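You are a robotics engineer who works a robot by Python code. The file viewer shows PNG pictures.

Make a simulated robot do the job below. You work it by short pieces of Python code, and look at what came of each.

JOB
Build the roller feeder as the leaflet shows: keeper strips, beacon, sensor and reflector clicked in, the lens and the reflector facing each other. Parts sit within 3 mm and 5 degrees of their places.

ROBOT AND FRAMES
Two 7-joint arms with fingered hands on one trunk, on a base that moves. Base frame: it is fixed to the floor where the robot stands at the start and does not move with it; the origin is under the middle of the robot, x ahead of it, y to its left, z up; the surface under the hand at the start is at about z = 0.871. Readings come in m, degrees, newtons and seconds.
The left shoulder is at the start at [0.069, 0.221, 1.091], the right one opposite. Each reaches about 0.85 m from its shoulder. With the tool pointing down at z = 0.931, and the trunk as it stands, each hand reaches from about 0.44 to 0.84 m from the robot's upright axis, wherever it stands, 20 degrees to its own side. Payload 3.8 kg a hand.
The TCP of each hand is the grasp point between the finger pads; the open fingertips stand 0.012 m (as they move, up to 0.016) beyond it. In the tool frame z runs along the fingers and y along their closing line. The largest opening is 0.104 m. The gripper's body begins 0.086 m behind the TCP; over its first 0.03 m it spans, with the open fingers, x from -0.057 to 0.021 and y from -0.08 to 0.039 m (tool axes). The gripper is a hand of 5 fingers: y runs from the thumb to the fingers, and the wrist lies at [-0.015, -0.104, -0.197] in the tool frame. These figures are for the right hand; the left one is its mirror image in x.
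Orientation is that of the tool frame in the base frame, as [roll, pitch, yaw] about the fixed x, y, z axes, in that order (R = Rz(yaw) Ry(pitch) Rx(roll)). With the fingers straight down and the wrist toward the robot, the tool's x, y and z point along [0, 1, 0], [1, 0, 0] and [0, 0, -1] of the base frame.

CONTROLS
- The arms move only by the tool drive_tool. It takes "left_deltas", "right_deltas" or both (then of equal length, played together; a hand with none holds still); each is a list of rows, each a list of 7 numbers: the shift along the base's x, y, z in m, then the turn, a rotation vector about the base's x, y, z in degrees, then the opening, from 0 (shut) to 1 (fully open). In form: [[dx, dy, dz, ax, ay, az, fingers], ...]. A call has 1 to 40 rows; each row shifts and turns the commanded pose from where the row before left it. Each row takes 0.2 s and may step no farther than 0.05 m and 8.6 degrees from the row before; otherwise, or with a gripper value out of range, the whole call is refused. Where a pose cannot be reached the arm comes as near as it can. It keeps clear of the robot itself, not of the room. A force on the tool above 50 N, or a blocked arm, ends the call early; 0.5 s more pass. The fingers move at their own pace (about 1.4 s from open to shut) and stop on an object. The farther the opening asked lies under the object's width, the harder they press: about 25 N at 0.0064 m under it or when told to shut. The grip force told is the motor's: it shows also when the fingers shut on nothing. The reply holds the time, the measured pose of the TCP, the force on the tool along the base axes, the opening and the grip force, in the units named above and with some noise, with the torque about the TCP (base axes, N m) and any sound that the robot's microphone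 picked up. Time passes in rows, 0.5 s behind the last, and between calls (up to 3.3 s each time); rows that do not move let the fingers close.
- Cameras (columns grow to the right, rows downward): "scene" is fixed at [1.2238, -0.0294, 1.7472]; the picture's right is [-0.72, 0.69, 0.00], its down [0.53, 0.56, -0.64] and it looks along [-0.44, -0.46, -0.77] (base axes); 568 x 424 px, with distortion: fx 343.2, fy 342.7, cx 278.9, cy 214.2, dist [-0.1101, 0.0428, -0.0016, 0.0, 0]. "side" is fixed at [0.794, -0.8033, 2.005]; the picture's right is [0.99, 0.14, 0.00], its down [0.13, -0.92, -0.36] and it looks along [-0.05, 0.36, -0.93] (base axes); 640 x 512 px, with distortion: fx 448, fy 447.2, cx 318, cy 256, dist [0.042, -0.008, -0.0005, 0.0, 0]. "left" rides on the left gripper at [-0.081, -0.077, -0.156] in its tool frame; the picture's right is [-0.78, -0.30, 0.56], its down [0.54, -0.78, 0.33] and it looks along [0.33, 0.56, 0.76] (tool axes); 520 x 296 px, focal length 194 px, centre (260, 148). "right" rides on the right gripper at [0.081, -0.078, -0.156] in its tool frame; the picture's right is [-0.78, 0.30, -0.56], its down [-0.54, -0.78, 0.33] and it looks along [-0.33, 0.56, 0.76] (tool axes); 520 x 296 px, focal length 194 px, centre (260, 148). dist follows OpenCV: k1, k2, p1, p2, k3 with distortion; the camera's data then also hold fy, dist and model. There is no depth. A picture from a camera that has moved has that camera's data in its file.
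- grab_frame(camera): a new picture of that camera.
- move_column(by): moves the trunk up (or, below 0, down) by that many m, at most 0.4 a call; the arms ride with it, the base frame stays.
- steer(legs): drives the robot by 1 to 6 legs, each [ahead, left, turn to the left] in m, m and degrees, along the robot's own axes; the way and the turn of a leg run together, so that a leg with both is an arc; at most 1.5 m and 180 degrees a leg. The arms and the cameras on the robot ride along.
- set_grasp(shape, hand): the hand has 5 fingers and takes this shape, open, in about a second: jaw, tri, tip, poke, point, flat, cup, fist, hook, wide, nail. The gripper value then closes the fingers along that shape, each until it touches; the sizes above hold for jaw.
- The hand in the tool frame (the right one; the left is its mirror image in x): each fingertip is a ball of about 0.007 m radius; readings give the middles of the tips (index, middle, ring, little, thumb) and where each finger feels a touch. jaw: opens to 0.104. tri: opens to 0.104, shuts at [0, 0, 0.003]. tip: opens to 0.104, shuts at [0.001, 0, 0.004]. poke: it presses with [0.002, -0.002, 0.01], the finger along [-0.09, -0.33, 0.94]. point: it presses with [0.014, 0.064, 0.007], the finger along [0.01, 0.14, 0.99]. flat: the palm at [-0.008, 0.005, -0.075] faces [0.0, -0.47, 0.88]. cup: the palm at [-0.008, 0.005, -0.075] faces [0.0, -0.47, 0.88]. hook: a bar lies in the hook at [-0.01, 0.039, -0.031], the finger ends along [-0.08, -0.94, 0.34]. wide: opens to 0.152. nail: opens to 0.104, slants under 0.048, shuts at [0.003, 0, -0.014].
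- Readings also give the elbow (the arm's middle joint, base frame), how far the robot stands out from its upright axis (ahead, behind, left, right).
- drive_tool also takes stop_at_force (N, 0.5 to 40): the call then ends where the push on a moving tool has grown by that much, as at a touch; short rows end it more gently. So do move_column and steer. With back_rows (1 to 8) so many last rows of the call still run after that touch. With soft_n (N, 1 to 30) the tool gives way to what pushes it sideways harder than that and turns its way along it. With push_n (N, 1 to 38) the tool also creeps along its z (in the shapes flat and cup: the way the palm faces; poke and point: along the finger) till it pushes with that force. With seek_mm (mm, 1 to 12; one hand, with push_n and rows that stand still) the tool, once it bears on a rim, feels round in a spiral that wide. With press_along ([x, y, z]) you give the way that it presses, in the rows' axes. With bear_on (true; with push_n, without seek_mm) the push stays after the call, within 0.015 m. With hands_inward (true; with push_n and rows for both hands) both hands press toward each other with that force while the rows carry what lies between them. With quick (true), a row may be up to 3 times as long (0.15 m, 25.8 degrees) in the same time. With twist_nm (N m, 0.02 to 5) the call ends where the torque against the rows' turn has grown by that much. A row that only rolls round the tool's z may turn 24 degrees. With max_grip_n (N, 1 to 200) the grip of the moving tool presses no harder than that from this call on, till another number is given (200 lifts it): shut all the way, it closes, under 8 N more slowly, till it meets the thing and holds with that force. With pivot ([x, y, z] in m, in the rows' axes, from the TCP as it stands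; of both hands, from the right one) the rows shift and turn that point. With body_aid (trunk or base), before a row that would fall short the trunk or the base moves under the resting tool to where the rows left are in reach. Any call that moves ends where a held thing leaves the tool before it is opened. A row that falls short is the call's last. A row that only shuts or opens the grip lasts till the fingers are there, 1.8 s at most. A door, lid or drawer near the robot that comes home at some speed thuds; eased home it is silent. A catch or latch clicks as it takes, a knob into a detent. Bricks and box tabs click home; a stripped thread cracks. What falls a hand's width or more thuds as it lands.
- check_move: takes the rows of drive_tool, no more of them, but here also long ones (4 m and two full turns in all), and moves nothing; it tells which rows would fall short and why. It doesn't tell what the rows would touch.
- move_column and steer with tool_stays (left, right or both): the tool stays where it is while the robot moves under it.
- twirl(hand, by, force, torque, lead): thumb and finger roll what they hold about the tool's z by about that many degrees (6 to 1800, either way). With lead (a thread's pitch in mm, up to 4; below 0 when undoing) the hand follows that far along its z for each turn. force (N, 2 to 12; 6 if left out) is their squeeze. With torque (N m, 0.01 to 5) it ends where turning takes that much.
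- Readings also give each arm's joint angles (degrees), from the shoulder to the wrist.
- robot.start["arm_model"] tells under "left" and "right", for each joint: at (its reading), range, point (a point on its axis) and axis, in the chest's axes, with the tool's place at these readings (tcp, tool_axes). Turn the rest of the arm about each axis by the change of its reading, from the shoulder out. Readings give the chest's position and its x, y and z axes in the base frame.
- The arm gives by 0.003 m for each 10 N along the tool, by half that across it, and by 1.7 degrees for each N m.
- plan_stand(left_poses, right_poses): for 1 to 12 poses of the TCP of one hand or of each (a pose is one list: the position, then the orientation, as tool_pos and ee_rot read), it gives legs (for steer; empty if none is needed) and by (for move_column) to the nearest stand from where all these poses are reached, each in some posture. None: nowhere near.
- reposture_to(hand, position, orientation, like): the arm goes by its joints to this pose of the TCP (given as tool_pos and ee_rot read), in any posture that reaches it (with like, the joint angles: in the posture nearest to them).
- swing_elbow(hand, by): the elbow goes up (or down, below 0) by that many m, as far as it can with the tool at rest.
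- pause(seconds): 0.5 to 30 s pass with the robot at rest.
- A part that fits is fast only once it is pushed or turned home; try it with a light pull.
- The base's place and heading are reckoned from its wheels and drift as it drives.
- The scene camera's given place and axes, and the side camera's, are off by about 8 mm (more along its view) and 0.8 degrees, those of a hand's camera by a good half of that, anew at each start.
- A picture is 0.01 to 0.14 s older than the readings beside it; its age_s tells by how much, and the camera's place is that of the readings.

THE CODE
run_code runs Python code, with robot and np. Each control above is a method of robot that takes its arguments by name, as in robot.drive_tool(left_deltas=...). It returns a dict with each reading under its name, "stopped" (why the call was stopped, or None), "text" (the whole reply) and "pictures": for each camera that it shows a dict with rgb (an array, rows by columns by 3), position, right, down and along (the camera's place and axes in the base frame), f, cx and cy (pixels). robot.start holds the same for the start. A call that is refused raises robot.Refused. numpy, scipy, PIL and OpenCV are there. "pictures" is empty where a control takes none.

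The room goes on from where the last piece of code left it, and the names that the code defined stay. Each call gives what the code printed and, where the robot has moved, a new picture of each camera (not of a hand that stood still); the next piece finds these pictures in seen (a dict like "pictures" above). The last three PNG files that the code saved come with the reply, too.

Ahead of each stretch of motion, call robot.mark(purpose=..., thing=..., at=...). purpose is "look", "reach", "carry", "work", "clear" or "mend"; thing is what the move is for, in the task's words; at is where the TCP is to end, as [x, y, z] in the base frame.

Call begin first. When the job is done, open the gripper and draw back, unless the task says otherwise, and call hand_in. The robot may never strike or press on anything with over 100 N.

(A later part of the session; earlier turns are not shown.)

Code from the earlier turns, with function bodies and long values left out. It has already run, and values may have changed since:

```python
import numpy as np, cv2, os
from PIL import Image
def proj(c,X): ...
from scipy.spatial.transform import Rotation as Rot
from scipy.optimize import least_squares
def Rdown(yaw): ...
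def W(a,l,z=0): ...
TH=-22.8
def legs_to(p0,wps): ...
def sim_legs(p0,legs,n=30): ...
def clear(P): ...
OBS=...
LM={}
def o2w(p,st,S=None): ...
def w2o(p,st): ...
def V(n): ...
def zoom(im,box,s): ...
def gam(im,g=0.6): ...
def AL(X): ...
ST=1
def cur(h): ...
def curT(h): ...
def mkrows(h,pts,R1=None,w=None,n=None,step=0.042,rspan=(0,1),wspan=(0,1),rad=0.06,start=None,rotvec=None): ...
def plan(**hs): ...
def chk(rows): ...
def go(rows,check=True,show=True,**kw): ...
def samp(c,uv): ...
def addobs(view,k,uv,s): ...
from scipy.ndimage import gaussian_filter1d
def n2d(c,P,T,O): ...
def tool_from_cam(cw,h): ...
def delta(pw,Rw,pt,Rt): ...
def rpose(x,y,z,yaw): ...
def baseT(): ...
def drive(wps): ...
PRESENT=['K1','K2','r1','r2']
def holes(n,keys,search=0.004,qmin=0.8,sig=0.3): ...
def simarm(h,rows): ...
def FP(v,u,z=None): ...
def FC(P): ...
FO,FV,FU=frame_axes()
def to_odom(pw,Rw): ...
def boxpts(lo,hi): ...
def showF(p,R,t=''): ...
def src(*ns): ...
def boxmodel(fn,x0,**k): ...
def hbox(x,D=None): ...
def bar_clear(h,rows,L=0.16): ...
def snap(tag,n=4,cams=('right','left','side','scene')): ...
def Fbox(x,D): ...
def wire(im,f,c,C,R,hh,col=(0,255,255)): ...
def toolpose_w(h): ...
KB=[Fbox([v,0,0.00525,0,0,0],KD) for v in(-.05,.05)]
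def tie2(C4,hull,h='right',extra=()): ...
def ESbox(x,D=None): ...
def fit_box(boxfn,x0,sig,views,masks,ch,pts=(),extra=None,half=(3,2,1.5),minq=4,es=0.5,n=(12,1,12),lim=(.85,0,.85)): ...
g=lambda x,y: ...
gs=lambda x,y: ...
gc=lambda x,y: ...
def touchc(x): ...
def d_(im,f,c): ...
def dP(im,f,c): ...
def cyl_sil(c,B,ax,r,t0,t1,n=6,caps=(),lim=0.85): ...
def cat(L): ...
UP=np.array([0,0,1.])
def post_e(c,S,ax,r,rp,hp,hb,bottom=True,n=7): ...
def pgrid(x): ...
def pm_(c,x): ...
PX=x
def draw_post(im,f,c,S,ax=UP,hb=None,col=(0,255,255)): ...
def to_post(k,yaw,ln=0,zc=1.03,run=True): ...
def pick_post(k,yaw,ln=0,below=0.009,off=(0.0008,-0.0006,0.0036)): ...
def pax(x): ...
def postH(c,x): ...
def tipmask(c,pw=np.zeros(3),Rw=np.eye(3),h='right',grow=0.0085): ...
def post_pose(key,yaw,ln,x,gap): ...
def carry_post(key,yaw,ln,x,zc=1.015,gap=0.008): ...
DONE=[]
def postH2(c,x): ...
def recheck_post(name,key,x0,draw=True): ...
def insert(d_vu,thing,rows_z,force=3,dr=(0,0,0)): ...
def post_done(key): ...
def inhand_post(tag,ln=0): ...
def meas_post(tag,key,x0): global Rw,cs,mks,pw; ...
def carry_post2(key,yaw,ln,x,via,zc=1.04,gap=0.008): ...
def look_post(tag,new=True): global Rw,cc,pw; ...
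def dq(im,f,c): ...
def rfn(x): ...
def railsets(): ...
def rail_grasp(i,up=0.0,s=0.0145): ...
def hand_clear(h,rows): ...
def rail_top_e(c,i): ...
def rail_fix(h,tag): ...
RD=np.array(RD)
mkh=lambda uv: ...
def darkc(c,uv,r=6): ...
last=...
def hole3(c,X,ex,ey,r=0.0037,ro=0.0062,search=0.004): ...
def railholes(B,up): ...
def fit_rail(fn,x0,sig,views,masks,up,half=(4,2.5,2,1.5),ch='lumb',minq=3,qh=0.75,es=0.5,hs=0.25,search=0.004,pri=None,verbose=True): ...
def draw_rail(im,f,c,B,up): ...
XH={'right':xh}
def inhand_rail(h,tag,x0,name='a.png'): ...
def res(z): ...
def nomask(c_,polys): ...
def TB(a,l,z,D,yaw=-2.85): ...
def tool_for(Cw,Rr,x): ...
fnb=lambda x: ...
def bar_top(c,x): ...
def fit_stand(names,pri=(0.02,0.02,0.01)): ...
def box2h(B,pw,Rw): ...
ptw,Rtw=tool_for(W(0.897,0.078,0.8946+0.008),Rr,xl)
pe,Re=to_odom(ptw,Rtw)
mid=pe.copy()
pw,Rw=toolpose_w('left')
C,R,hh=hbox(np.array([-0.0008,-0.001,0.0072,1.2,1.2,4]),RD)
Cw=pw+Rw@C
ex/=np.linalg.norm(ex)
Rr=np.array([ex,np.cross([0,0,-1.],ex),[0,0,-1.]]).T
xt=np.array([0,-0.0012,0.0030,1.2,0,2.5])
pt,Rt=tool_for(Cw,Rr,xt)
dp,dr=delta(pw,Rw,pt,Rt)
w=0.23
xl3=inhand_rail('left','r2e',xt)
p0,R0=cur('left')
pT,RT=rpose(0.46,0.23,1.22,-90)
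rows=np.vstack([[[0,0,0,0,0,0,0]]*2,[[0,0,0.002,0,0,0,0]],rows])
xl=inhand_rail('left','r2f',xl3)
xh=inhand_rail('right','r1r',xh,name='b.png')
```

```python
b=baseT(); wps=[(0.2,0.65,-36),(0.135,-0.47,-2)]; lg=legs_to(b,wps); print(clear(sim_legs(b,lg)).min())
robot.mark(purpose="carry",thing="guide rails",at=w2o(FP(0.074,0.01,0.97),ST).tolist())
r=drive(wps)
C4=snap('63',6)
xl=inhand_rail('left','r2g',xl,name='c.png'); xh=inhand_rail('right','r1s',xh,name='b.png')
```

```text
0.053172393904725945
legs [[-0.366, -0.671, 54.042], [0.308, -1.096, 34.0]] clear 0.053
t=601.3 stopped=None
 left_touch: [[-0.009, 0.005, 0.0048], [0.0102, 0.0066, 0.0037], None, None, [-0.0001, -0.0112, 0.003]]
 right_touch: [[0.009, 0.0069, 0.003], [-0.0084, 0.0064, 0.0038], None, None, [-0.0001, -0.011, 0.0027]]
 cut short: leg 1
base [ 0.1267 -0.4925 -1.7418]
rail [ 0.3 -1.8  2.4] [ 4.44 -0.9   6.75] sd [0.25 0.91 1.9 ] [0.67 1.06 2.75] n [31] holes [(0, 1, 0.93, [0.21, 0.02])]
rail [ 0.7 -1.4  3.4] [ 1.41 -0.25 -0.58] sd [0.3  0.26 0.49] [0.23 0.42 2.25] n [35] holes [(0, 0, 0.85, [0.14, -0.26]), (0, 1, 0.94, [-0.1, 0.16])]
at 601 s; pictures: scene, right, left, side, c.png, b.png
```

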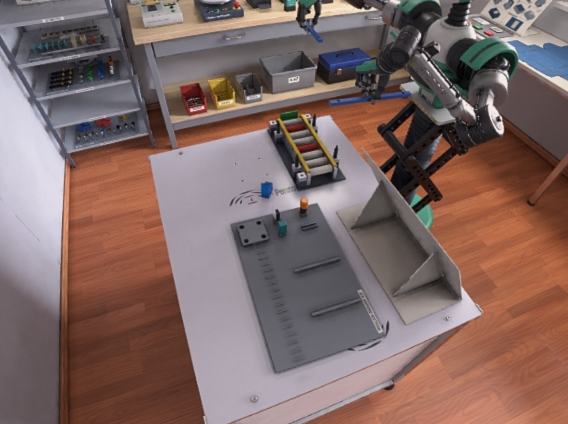

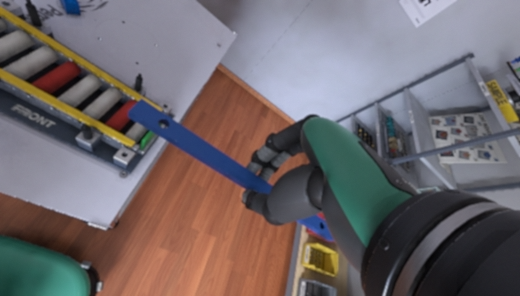

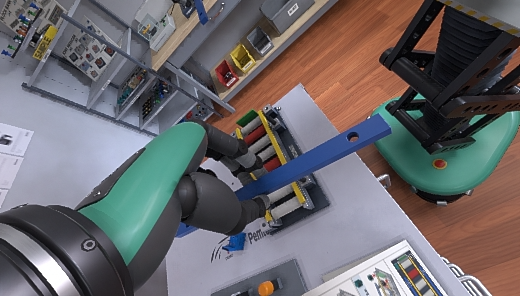

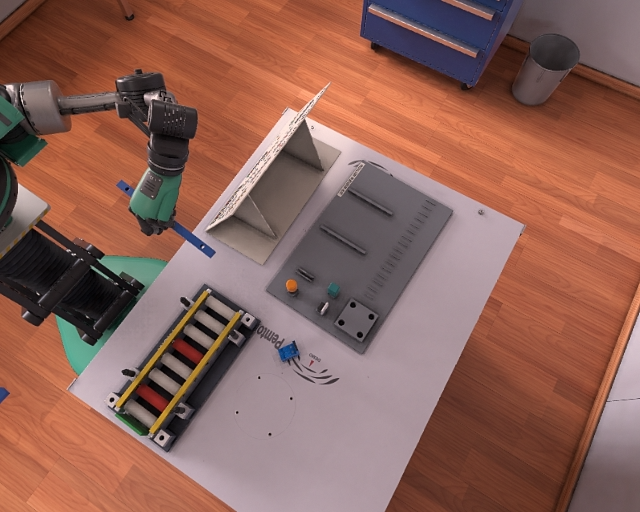

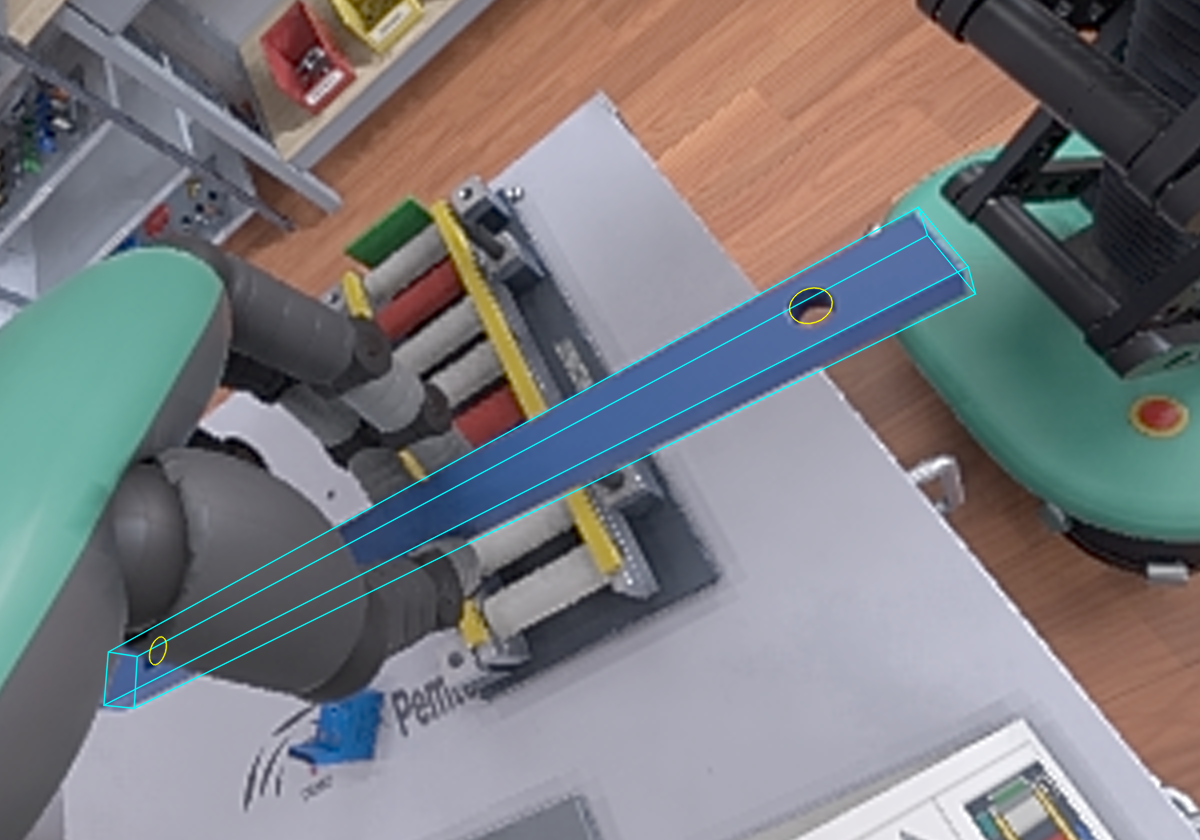

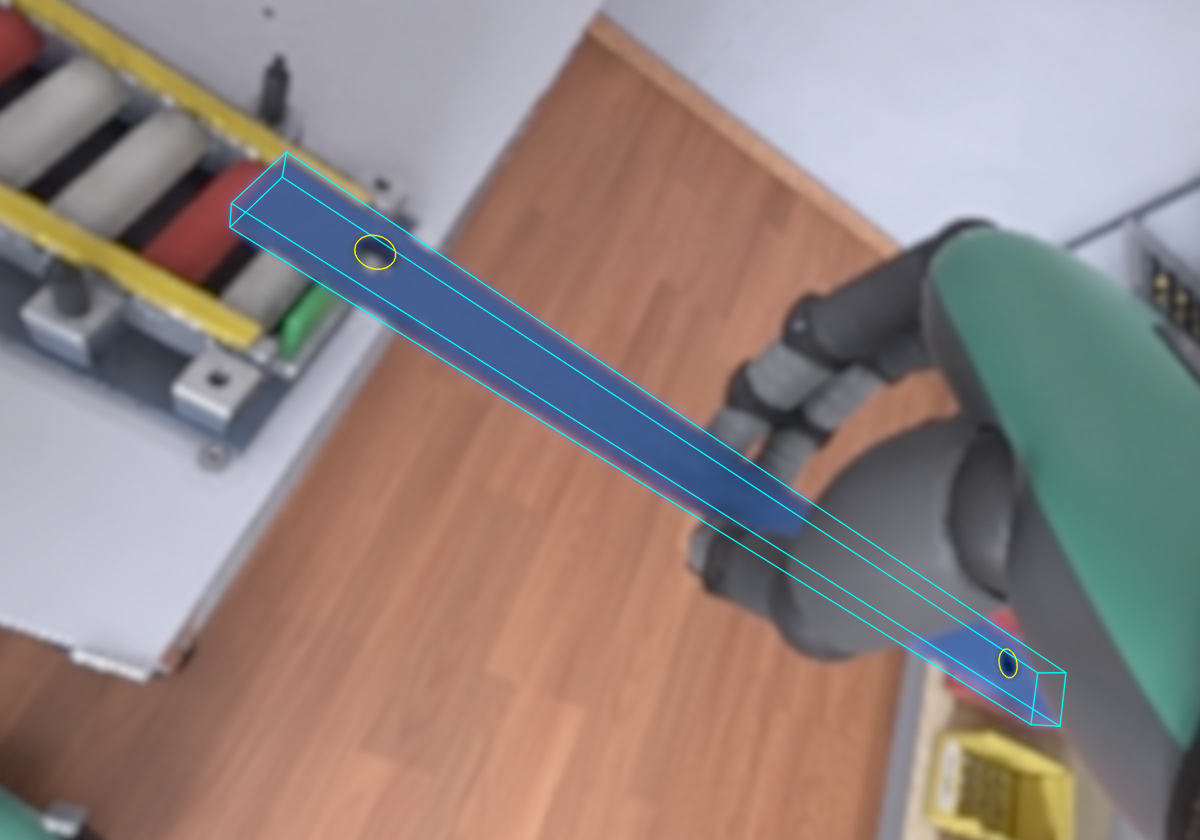

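```python
POSTS=['postFL','postFR','postBL','postBR']
print({k:np.round(FC(LM[k])*1e3,1).tolist() for k in POSTS+['refl','sens','beac']},PX,FO)
def ov_frame(c,box,s,g=0.7):
    im,f=zoom(gam(c['rgb'],g),box,s)
    for b in KB: wire(im,f,c,*b)
    for k in POSTS: draw_post(im,f,c,np.r_[LM[k][:2],0.9635],hb=0.037)
    for k in('refl','sens','beac'):
        t=np.linspace(0,2*np.pi,24); P=LM[k]+0.0049*np.c_[np.cos(t),np.sin(t),0*t]
        cv2.polylines(im,[np.round(f(proj(c,P))*8).astype(np.int32)],True,(255,0,255),1,cv2.LINE_AA,3)
    return im,f
Image.fromarray(np.hstack([ov_frame(V('R63'),(0,0,200,200),4)[0],ov_frame(V('L63'),(180,60,380,260),4)[0]])).save('a.png')
```

```text
{'postFL': [-74.0, 110.0, 926.3], 'postFR': [-74.0, -90.0, 926.3], 'postBL': [74.0, 110.0, 926.3], 'postBR': [74.0, -90.0, 926.3], 'refl': [-74.0, -158.0, 926.3], 'sens': [74.0, -158.0, 926.3], 'beac': [74.0, 160.0, 926.3]} [ 0.9902 -0.1651 -2.7124  0.0549  0.9325  0.0062  0.0029  0.0132  0.8917] [ 0.4507 -0.6977  0.9283]
at 601 s; pictures: a.png
```

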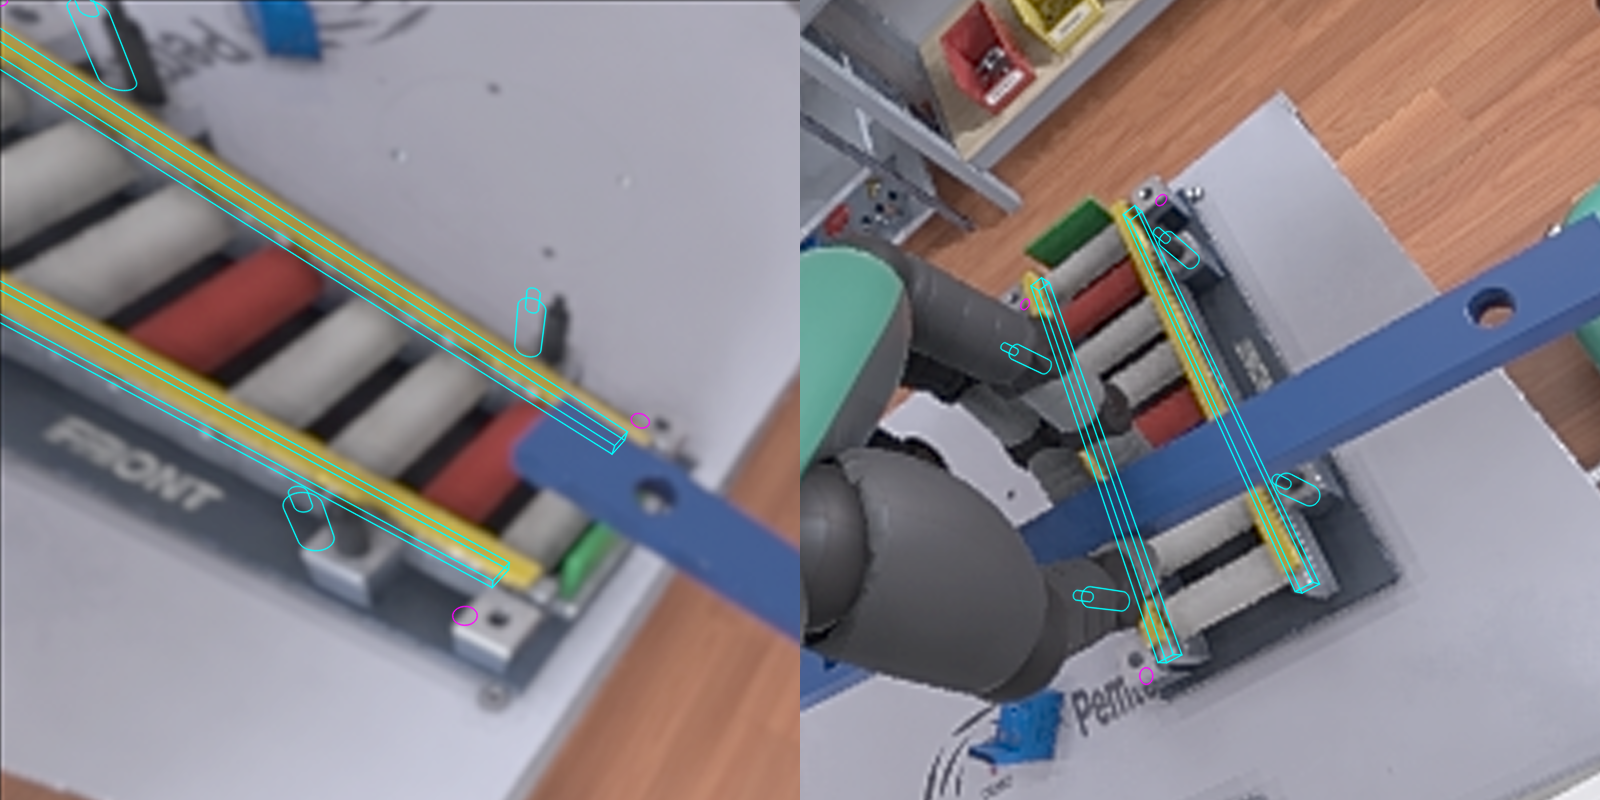

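```python
for n,k,uv in(('R63','refl',(497/4-.5,620/4-.5)),('R63','sens',(661/4-.5,425/4-.5)),('L63','refl',(180+346/4-.5,60+193/4-.5)),('L63','beac',(180+336/4-.5,60+659/4-.5))): addobs(n,k,np.array(uv),0.6)
fit_stand(['R63','L63'],pri=(0.05,0.05,0.03))
OBS[:]=[o for o in OBS if o[0] not in('R63','L63')]
for n in('R63','L63'): holes(n,['refl','sens','beac'],search=0.004)
fit_stand(['R63','L63'],pri=(0.01,0.01,0.005))
Image.fromarray(np.hstack([ov_frame(V('R63'),(0,0,200,200),4)[0],ov_frame(V('L63'),(180,60,380,260),4)[0]])).save('a.png')
Image.fromarray(np.hstack([ov_frame(C4['side'],(95,275,275,455),4.5)[0],ov_frame(C4['scene'],(260,100,350,190),9)[0]])).save('b.png')
```

```text
stand change [ 0.88 13.   -0.48] res 1.9 base [ 0.1226 -0.4759 -2.2243]
R63 holes [('refl', [0.1, -0.1]), ('sens', [-0.4, -0.1])]
L63 holes [('refl', [-0.5, -0.1]), ('sens', [-0.4, -0.2]), ('beac', [-0.3, -0.2])]
stand change [-0.3   0.21  0.03] res 1.3 base [ 0.1223 -0.4761 -2.1966]
at 601 s; pictures: a.png, b.png
```

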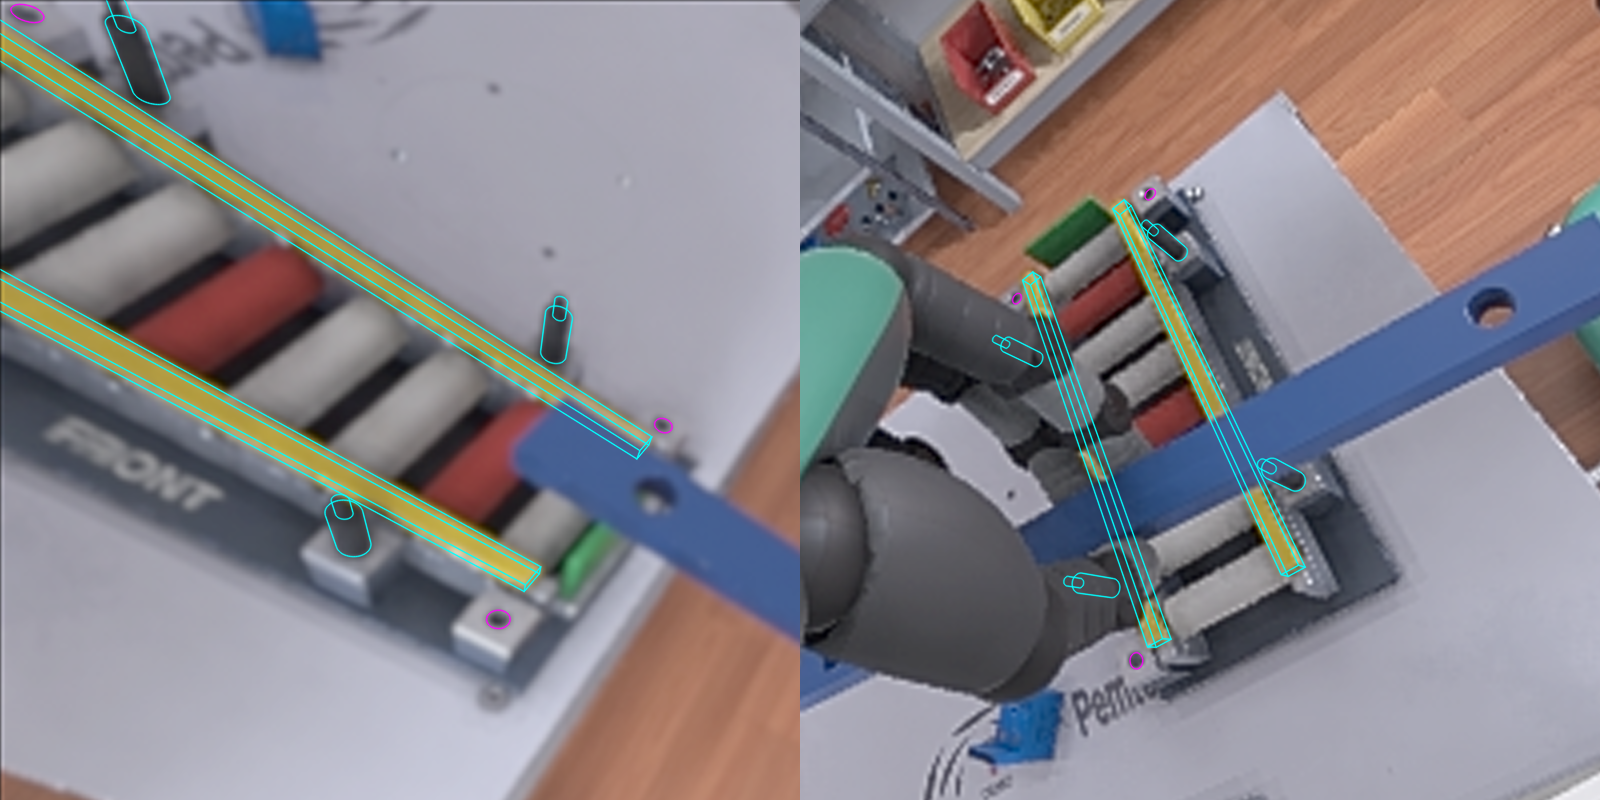

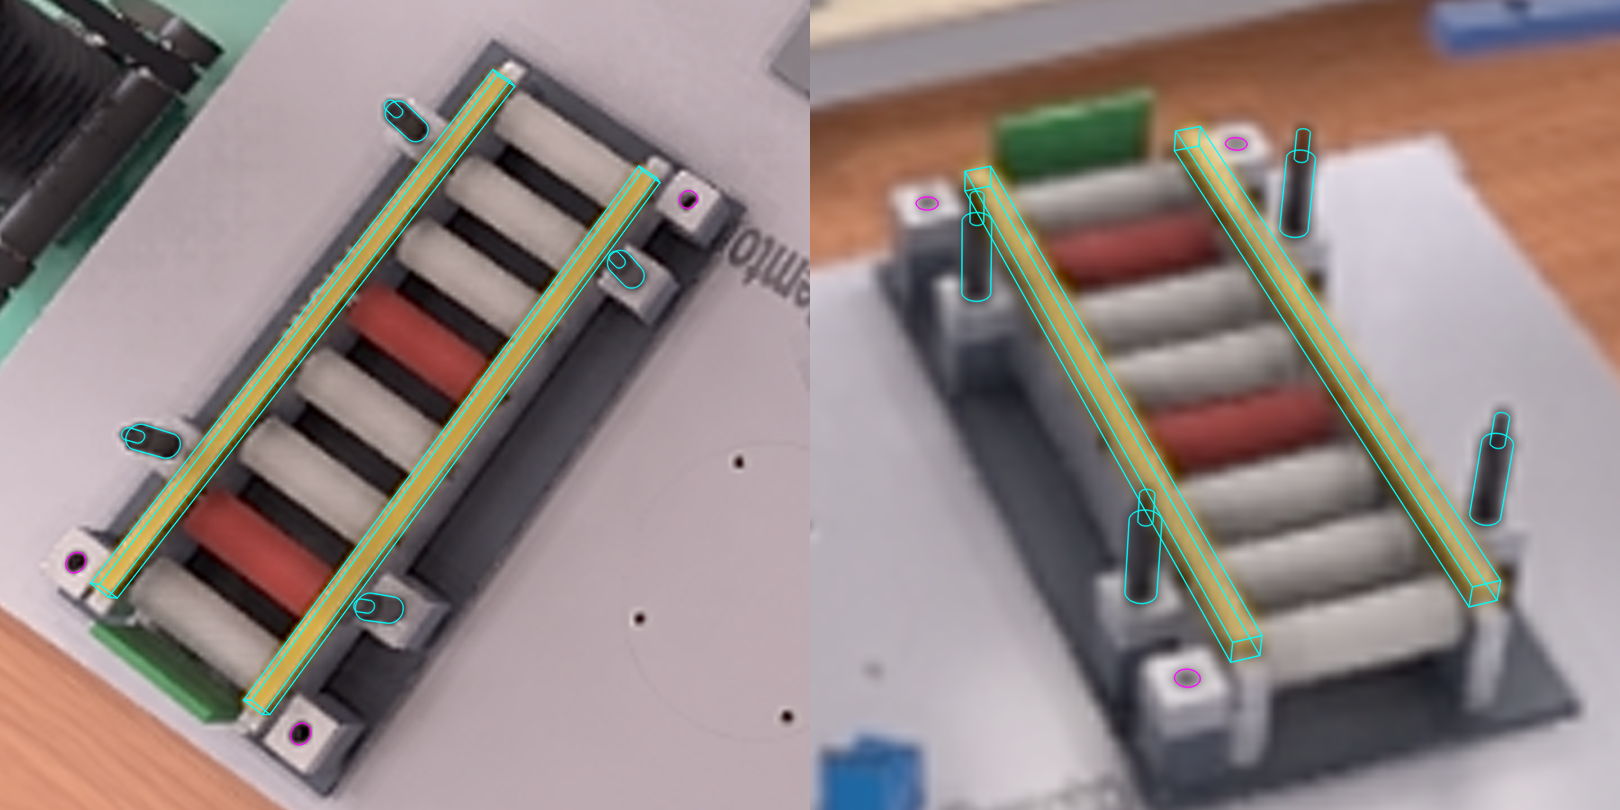

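```python
RD=np.array([0.25,0.016,0.010])
XH['right']=np.array([0.0,-0.0013,0.0032,1.4,-0.2,0.5]); XH['left']=np.array([0,-0.0015,0.0036,2.5,1.0,5.0])
def rail_world(v,u,z,yaw=0,pitch=0):
    "centre, axes (x along +u, z down) of a rail over the frame"
    C,R,_=Fbox([v,u,z-FO[2],yaw,pitch,0],RD); return C,R@np.diag([1,-1,-1.])
ZS=0.9635; ZP=0.9767
Cw,Rr=rail_world(0.074,0.010,ZP+0.011+0.005); ptw,Rtw=tool_for(Cw,Rr,XH['right']); pe,Re=to_odom(ptw,Rtw); showF(ptw,Rtw)
pl,Rl=rpose(0.62,0.285,1.22,0); print(AL(o2w(pl,ST)),curT('right'),curT('left'))
rows=plan(right=dict(pts=[pe+[0,0,0.09],pe],R1=Re,w=0,rad=0.08,rspan=(0,0.7)),left=dict(pts=[pl],R1=Rl,w=0))
rows={'right':mkrows('right',pts=[pe+[0,0,0.09],pe],R1=Re,w=0,rad=0.08,rspan=(0,0.7),n=20),'left':mkrows('left',pts=[pl],R1=Rl,w=0,n=20)}
print(np.abs(rows['left']).max(0).round(3),np.abs(rows['right']).max(0).round(3))
for h in rows: simarm(h,rows[h]); bar_clear(h,rows[h],0.125)
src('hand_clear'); print(chk(rows))
```

```text
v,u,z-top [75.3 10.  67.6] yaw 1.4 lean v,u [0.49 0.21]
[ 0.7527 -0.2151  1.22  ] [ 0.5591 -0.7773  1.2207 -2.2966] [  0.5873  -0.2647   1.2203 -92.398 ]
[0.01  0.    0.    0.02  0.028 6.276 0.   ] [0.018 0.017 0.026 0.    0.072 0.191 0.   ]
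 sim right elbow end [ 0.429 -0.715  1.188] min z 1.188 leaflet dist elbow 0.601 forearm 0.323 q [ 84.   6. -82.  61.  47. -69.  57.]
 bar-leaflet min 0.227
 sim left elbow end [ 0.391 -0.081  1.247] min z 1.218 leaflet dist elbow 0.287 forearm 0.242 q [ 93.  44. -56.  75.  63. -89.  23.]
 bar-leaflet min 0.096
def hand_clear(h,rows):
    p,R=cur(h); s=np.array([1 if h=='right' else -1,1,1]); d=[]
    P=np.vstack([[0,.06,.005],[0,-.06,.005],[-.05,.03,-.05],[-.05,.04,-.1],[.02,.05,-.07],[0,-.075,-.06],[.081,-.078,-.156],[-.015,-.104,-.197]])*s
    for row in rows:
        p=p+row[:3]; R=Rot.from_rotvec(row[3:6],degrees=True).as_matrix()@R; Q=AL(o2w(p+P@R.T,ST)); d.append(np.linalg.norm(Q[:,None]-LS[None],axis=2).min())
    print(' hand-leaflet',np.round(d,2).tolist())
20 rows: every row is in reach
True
at 601 s; pictures: scene, side
```

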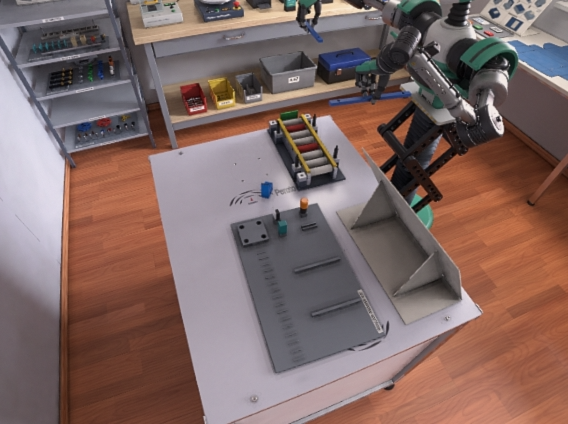

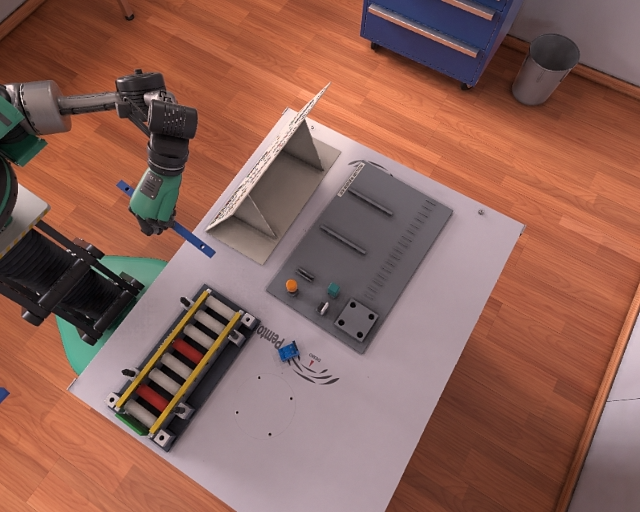

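```python
pl,Rl=rpose(0.61,0.295,1.22,0)
rows={'right':mkrows('right',pts=[pe+[0,0,0.09],pe],R1=Re,w=0,rad=0.08,rspan=(0,0.7),n=20),'left':mkrows('left',pts=[pl],R1=Rl,w=0,n=20)}
robot.mark(purpose="carry",thing="back guide rail",at=(pe-[0,0,0.024]).tolist())
r=go(rows)
C4=snap('g1',6)
xh=inhand_rail('right','g1',XH['right'],name='c.png')
```

```text
20 rows: every row is in reach
t=605.7 stopped=None
 right: p=[0.6353, -0.7305, 0.9948] rot=[179.5, 0.0, 74.8] F=[-0.6, 1.3, -0.5] T=[-0.03, -0.01, 0.0] w=0.0109 g=10.1 q=[83.8, 6.4, -81.3, 61.5, 47.1, -69.7, 57.2] el=[0.2492, -0.8898, 1.1897]
 left: p=[0.6847, -0.48, 1.221] rot=[179.9, 0.1, 73.1] F=[-1.2, 0.0, -1.2] T=[-0.01, -0.01, 0.0] w=0.0119 g=10.0 q=[91.7, 46.0, -54.1, 77.1, 63.4, -89.5, 23.0] el=[0.3717, -0.2599, 1.2429]
 left_touch: [[-0.0077, 0.005, 0.0036], [0.0091, 0.0068, 0.0024], None, None, [-0.0003, -0.0104, 0.0027]]
 right_touch: [[0.0085, 0.0066, 0.0023], [-0.0083, 0.0064, 0.0038], None, None, [0.0012, -0.0094, 0.0031]]
 left joints allow a turn about the tool's z of: [70.0, -100.0]
 right joints allow a turn about the tool's z of: [40.0, -70.0]
  table right [ 0.7607 -0.4587  0.9948 -0.2966]
  table left [ 0.744  -0.2039  1.221  -1.9964]
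rail [ 0.4 -2.8  3.3] [ 2.92 -0.14 26.21] sd [0.33 0.4  0.7 ] [0.46 0.41 2.18] n [23] holes [(0, 0, 0.86, [0.05, -1.09]), (0, 1, 0.81, [-0.07, 0.22])]
at 606 s; pictures: scene, right, left, side, c.png
```

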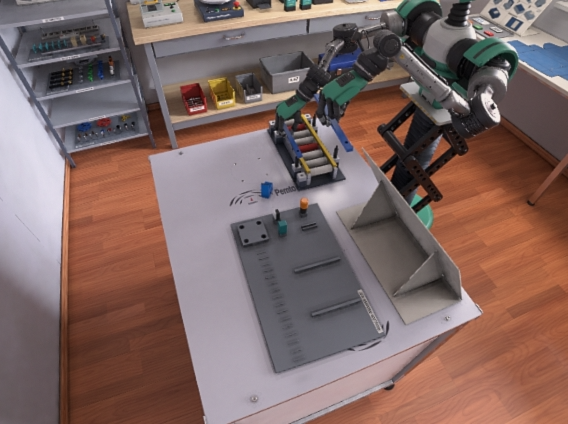

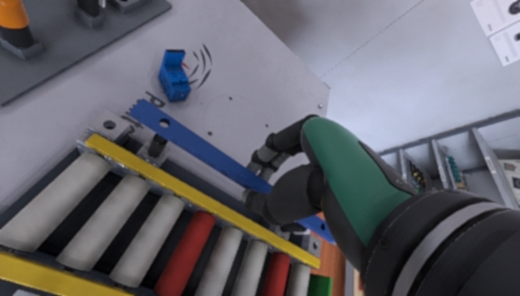

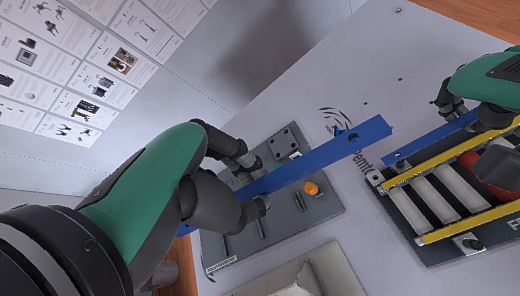

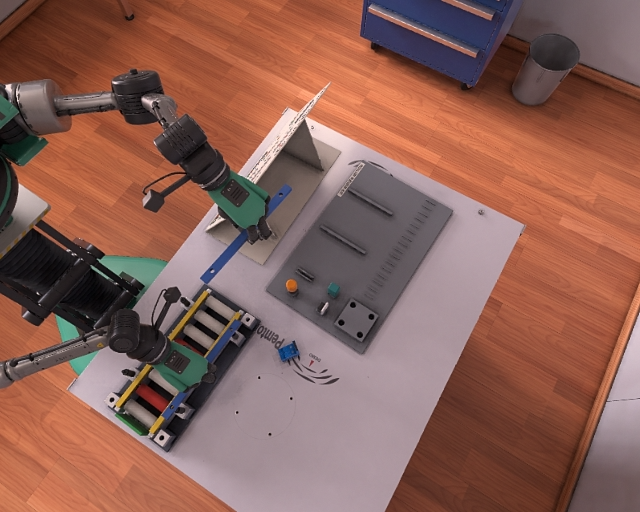

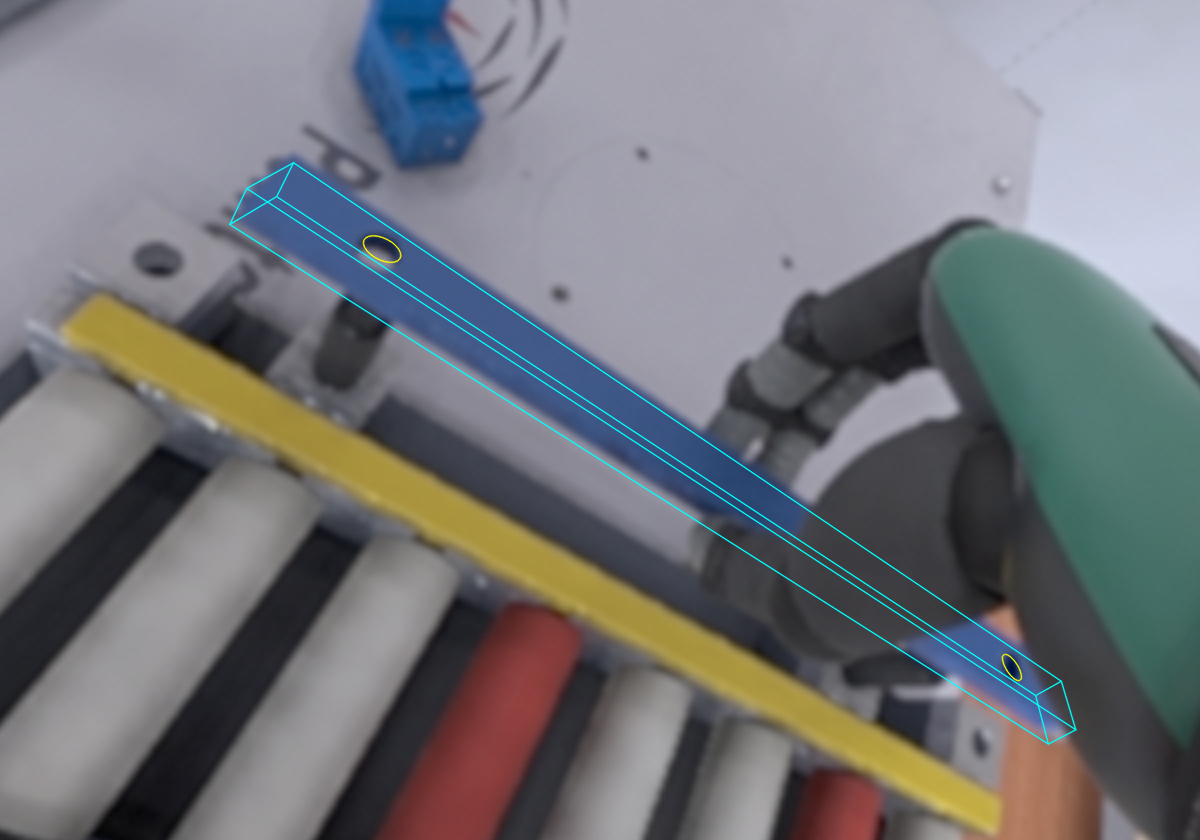

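```python
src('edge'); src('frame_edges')
def railhull(h,x,pad=0.003):
    pw,Rw=toolpose_w(h); C,R,hh=hbox(x,RD); return pw+(C+boxpts(-hh-pad,hh+pad)@R.T)@Rw.T
cs,mks=tie2(C4,[railhull('right',XH['right']),railhull('left',XH['left'])],extra=DONE)
pw,Rw=tool_from_cam(cs['right'],'right'); showF(pw,Rw,'vis'); showF(*toolpose_w('right'),'read')
def wbox(pw,Rw,x): C,R,hh=hbox(x,RD); return pw+Rw@C,Rw@R,hh
def rail_views(B,v,name='a.png',cams=('right','left','side','scene'),r=0.03,g=0.7,posts=None):
    rows=[]
    for j,k in enumerate(('postBL','postBR') if v>0 else ('postFL','postFR')):
        row=[]
        for cam in cams:
            c=cs[cam]; S=np.r_[LM[k][:2],ZS] if posts is None else posts[j]; m=proj(c,S+[0,0,0.008])[0]; d=(S-c['position'])@c['along']; h_=max(int(r*c['f']/d),9); m=np.round(m).astype(int)
            if d<0.05 or not(0<m[0]<c['rgb'].shape[1] and 0<m[1]<c['rgb'].shape[0]): row.append(np.zeros((420,420,3),np.uint8)); continue
            im,f=zoom(gam(c['rgb'],g),(m[0]-h_,m[1]-h_,m[0]+h_,m[1]+h_),210/h_); draw_post(im,f,c,S,hb=0.037,col=(255,60,60)); draw_rail(im,f,c,B,UP); row.append(cv2.resize(im,(420,420)))
        rows.append(np.hstack(row))
    Image.fromarray(np.vstack(rows)).save(name)
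rail_views(wbox(pw,Rw,XH['right']),1)
```

```text
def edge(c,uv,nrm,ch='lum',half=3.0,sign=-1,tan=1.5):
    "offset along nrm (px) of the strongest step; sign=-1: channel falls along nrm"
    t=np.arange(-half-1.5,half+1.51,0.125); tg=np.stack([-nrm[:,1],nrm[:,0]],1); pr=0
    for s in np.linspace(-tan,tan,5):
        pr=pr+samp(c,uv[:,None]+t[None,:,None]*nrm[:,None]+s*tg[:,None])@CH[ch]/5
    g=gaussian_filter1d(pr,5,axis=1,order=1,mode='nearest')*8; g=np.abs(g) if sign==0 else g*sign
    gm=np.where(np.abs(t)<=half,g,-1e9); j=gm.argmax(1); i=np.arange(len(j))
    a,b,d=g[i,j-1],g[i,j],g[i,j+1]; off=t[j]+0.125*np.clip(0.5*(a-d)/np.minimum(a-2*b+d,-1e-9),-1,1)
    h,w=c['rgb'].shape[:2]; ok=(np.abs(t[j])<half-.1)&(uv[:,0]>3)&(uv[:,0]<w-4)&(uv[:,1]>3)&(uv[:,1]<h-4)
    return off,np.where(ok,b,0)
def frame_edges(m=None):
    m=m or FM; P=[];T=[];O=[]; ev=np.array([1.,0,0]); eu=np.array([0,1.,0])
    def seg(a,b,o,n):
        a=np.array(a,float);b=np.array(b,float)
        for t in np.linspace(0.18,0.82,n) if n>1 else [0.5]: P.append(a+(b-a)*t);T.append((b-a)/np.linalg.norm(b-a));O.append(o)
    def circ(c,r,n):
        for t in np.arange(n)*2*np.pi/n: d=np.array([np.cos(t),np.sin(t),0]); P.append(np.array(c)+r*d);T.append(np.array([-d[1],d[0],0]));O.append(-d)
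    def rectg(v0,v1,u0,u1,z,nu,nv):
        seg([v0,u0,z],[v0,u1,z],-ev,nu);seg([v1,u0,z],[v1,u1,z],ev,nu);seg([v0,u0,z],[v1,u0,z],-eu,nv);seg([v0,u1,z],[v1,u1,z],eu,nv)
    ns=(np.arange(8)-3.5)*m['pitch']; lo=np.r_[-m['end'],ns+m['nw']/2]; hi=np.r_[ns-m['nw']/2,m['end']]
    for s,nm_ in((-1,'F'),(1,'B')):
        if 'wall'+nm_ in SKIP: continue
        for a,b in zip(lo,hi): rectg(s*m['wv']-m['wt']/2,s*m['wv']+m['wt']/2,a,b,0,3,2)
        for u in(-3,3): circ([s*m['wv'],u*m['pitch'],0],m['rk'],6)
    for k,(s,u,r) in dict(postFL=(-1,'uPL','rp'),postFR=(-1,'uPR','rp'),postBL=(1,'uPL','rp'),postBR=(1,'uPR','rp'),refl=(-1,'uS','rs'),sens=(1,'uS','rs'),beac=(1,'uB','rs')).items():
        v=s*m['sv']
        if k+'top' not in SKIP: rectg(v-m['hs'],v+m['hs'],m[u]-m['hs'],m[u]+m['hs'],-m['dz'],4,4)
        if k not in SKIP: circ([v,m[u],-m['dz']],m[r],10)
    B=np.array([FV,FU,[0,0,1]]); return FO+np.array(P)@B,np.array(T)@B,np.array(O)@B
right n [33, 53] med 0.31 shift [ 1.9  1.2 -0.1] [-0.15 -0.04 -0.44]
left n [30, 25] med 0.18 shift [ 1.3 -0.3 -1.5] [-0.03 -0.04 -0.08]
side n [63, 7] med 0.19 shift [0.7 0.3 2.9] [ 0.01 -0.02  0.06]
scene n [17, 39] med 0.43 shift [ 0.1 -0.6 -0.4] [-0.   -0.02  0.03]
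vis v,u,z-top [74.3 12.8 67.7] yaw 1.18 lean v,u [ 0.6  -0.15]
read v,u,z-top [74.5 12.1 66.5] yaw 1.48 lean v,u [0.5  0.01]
at 606 s; pictures: a.png
```

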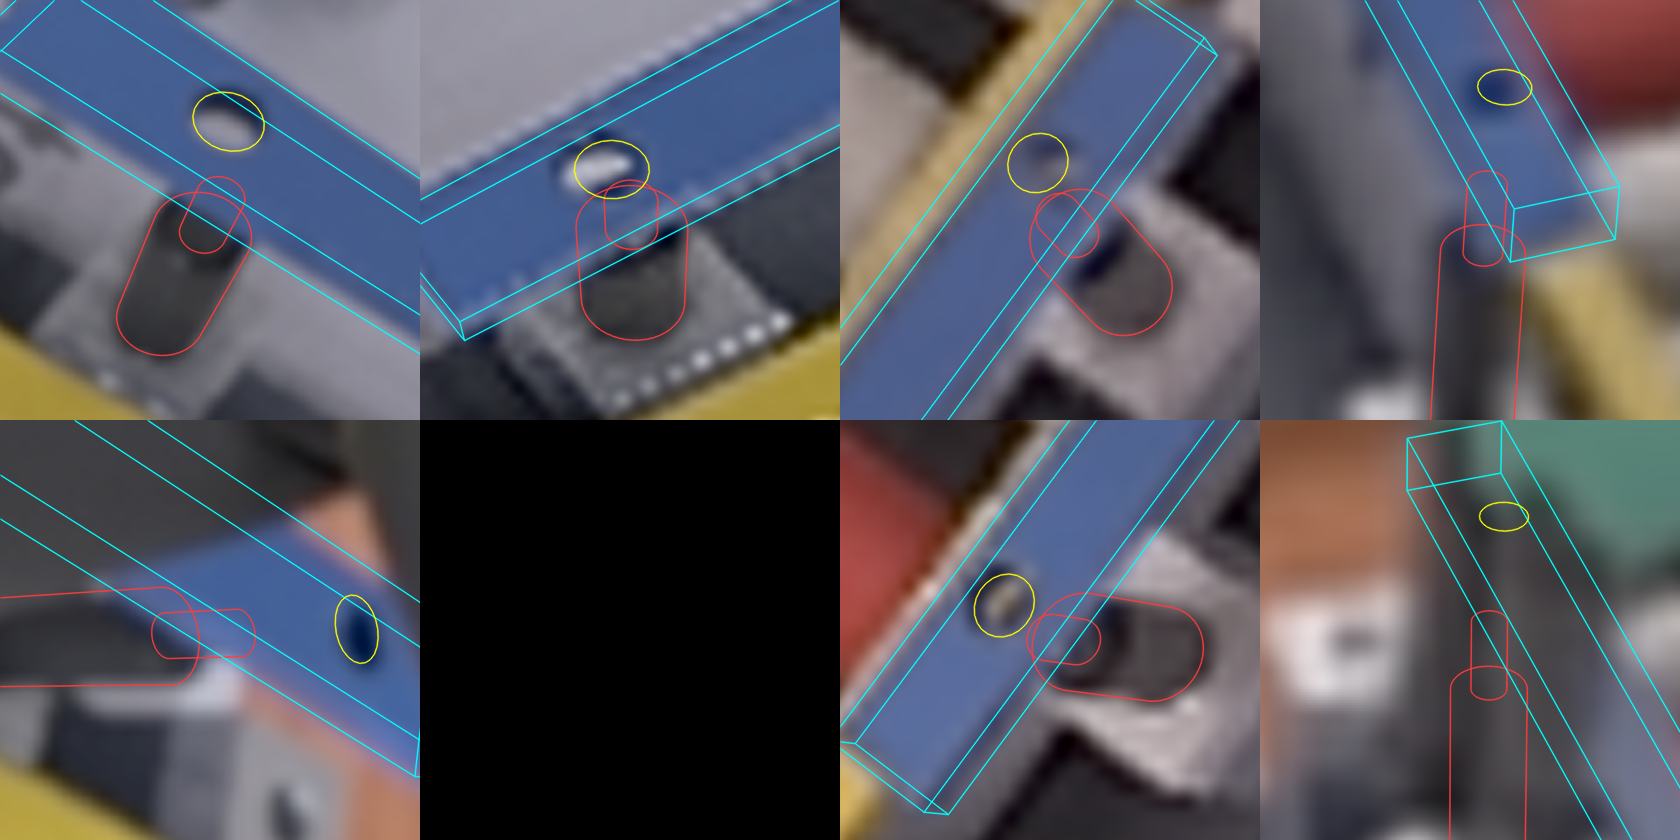

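```python
YCC=np.array([[0.299,0.587,0.114],[-0.169,-0.331,0.5],[0.5,-0.419,-0.081]])*np.array([[1],[0.6],[0.6]])
def edge_auto(c,uv,nrm,half=2.0,gap=2.0,tan=1.5,isin=None):
    t=np.arange(-half-2.5,half+2.51,0.125); tg=np.stack([-nrm[:,1],nrm[:,0]],1); pr=0
    for s in np.linspace(-tan,tan,5): pr=pr+samp(c,uv[:,None]+t[None,:,None]*nrm[:,None]+s*tg[:,None])/5
    ci=pr[:,np.abs(t+gap).argmin()]; co=pr[:,np.abs(t-gap).argmin()]; d=(ci-co)@YCC.T; dn=np.linalg.norm(d,axis=1)+1e-6
    p=((pr@YCC.T)*(d/dn[:,None])[:,None]).sum(-1); g=-gaussian_filter1d(p,5,axis=1,order=1,mode='nearest')*8
    gm=np.where(np.abs(t)<=half,g,-1e9); j=gm.argmax(1); i=np.arange(len(j)); a,b,e=g[i,j-1],g[i,j],g[i,j+1]
    off=t[j]+0.125*np.clip(0.5*(a-e)/np.minimum(a-2*b+e,-1e-9),-1,1); h,w=c['rgb'].shape[:2]
    ok=(np.abs(t[j])<half-.1)&(uv[:,0]>3)&(uv[:,0]<w-4)&(uv[:,1]>3)&(uv[:,1]<h-4)
    if isin is not None: ok&=isin(ci,co)
    return off,np.where(ok,b,0)
isblue=lambda ci,co:((ci[:,2]-ci[:,0])>0.25*ci[:,2])&((co[:,2]-co[:,0])<0.3*co[:,2])
isdark=lambda ci,co:(ci.max(1)<95)&(co.mean(1)>ci.mean(1)+12)&(np.ptp(ci,axis=1)<22)&((co[:,2]-co[:,0])<0.25*co[:,2])
def hole_c(c,X,ex,ey,r=0.0039,ro=0.0066,search=0.003):
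    "hole = whatever differs from the rail's top colour"
    res=r/8; g=np.arange(-int((ro+search)/res),int((ro+search)/res)+1)*res; u,v=np.meshgrid(g,g); P=X+u[...,None]*ex+v[...,None]*ey
    if ((P.reshape(-1,3)-c['position'])@c['along']).min()<0.03: return None,0
    uv=proj(c,P.reshape(-1,3)).reshape(u.shape+(2,)); h,w=c['rgb'].shape[:2]
    if uv[...,0].min()<0 or uv[...,1].min()<0 or uv[...,0].max()>w-1 or uv[...,1].max()>h-1: return None,0
    I=samp(c,uv); ref=np.median(I[(np.abs(v)<0.004)&(np.abs(u)>0.0065)],axis=0)
    if ref[2]-ref[0]<0.25*ref[2]: return None,0
    D=np.clip(((ref[2]-ref[0])-(I[...,2]-I[...,0]))/(ref[2]-ref[0]),0,1)*0.6+np.clip(np.abs((I-ref)@YCC[0])/(0.5*ref@YCC[0]),0,1)*0.6
    I=(1-np.clip(D,0,0.8)).astype(np.float32); k=int(ro/res); gx,gy=np.meshgrid(np.arange(-k,k+1)*res,np.arange(-k,k+1)*res); rr=np.hypot(gx,gy)
    m=((rr<=ro)&(np.abs(gy)<0.0056)).astype(np.float32); T=np.clip((rr-r)/(0.5*r)+.5,0,1).astype(np.float32)
    M=cv2.matchTemplate(I,T,cv2.TM_CCOEFF_NORMED,mask=m); M[~np.isfinite(M)]=-1; j,i=np.unravel_index(M.argmax(),M.shape)
    if i in(0,M.shape[1]-1) or j in(0,M.shape[0]-1): return None,0
    sp=lambda a,b,d:0.5*(a-d)/(a-2*b+d)
    return proj(c,X+(g[i+k]+res*sp(*M[j,i-1:i+2]))*ex+(g[j+k]+res*sp(*M[j-1:j+2,i]))*ey)[0],float(M.max())
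def fit_rail2(fn,x0,sig,views,masks,up,half=(2.5,2,1.5),minq=4,qh=0.7,es=0.5,hs=0.35,verbose=True,per=False):
    x0=np.array(x0,float); sig=np.array(sig,float); x=x0.copy(); views=[dict(c,inf=0) for c in views]; model=boxmodel(lambda x:[fn(x)],x0,n=(36,3,1))
    for hf in half:
        M=[];Hs=[]
        for i,c in enumerate(views):
            uv,n=n2d(c,*model(c,x)); off,q=edge_auto(c,uv,n,hf,isin=isblue); ok=q>minq
            if masks[i] is not None: ok&=masks[i](uv)
            M.append((c,uv+n*off[:,None],n,ok)); B=fn(x)
            for j,X in enumerate(railholes(B,up)):
                h_,qq=hole_c(c,X,B[1][:,0],B[1][:,1])
                if h_ is not None and qq>qh: Hs.append((i,j,h_,qq))
        def res(z):
            xx=x0+z*sig; Hh=railholes(fn(xx),up)
            return np.concatenate([(((proj(c,model(c,xx)[0])-e)*n).sum(1)/es)[ok] for c,e,n,ok in M]+[(proj(views[i],Hh[j])[0]-h_)/hs for i,j,h_,qq in Hs]+[z])
        s=least_squares(res,(x-x0)/sig,loss='cauchy',f_scale=2.0); x=x0+s.x*sig
    sd=np.sqrt(np.diag(np.linalg.inv(s.jac.T@s.jac)))*sig; Hh=railholes(fn(x),up)
    if verbose: print('rail',(x[:3]*1e3).round(1),x[3:].round(2),'sd',(sd[:3]*1e3).round(2),sd[3:].round(2),'n',[int(m[3].sum()) for m in M],'med',np.median(np.abs(s.fun)).round(2),'holes',[(i,j,round(qq,2),np.round(h_-proj(views[i],Hh[j])[0],2).tolist()) for i,j,h_,qq in Hs])
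    return x
def holesF(B): return [FC(B[0]+B[1][:,0]*t)-[0,0,0] for t in(0.1,-0.1)]
def box2F(B):
    C,R,hh=B; Bf=np.array([FU,-FV,[0,0,1.]]).T; Rl=Bf.T@R
    if Rl[2,2]<0: Rl=Rl@np.diag([1,-1,-1.])
    if Rl[0,0]<0: Rl=Rl@np.diag([-1,-1,1.])
    e=Rot.from_matrix(Rl).as_euler('xyz',degrees=True); return np.r_[FC(C)-[0,0,FO[2]],e[2],-e[1],e[0]]
xF0=box2F(wbox(pw,Rw,XH['right'])); print('prior',(xF0[:3]*1e3).round(1),xF0[3:].round(2))
for use in(['right'],['right','left'],['right','side'],['left','side','scene'],list(cs)):
    print(use); xF=fit_rail2(lambda x:Fbox(x,RD),xF0,(.002,.002,.001,1.5,1.2,2),[cs[k] for k in use],[mks[k] for k in use],UP); print('    holes',(np.array(holesF(Fbox(xF,RD)))*1e3).round(1).tolist())
rail_views(Fbox(xF,RD),1)
```

```text
prior [73.1 12.7 64.5] [-0.22 -0.36 -0.11]
['right']
rail [73.2 13.4 64.8] [ -0.76  -0.82 -12.96] sd [0.32 0.41 0.61] [0.25 0.48 1.6 ] n [42] med 0.3 holes [(0, 0, 0.95, [0.98, -0.18]), (0, 1, 0.95, [0.45, -0.28])]
    holes [[74.5, 113.4, 991.7], [71.8, -86.6, 994.5]]
['right', 'left']
rail [73.6 13.  63.9] [-0.86 -0.93 -8.76] sd [0.22 0.23 0.46] [0.15 0.33 1.5 ] n [43, 23] med 0.5 holes [(0, 0, 0.94, [0.07, -0.23]), (0, 1, 0.97, [0.61, 0.07]), (1, 0, 0.87, [-0.44, -0.12])]
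    holes [[75.1, 112.9, 990.6], [72.1, -87.0, 993.8]]
['right', 'side']
rail [73.5 13.4 64.1] [ -1.08  -1.4  -11.22] sd [0.14 0.24 0.26] [0.09 0.18 1.54] n [42, 42] med 0.4 holes [(0, 0, 0.94, [0.63, -0.18]), (0, 1, 0.96, [0.29, -0.29]), (1, 0, 0.71, [-0.08, -0.3]), (1, 1, 0.78, [0.23, 0.51])]
    holes [[75.4, 113.3, 989.9], [71.6, -86.6, 994.8]]
['left', 'side', 'scene']
rail [73.  12.8 64.3] [-1.23 -1.1  -0.58] sd [0.27 0.28 0.71] [0.17 0.48 1.68] n [25, 41, 26] med 0.44 holes [(0, 0, 0.85, [-0.26, 0.29]), (1, 0, 0.71, [0.03, -0.5]), (1, 1, 0.82, [0.45, 0.26]), (2, 0, 0.84, [-0.04, -0.32])]
    holes [[75.1, 112.7, 990.6], [70.8, -87.2, 994.4]]
['right', 'left', 'side', 'scene']
rail [73.6 13.  64. ] [-0.96 -1.12 -8.93] sd [0.12 0.18 0.25] [0.08 0.17 1.44] n [43, 22, 40, 25] med 0.5 holes [(0, 0, 0.93, [0.03, -0.24]), (0, 1, 0.96, [0.36, -0.09]), (1, 0, 0.87, [-0.37, -0.12]), (2, 0, 0.71, [0.1, -0.39]), (2, 1, 0.79, [0.14, 0.2]), (3, 0, 0.79, [-0.22, -0.41])]
    holes [[75.3, 112.9, 990.3], [71.9, -87.0, 994.2]]
at 606 s; pictures: a.png
```

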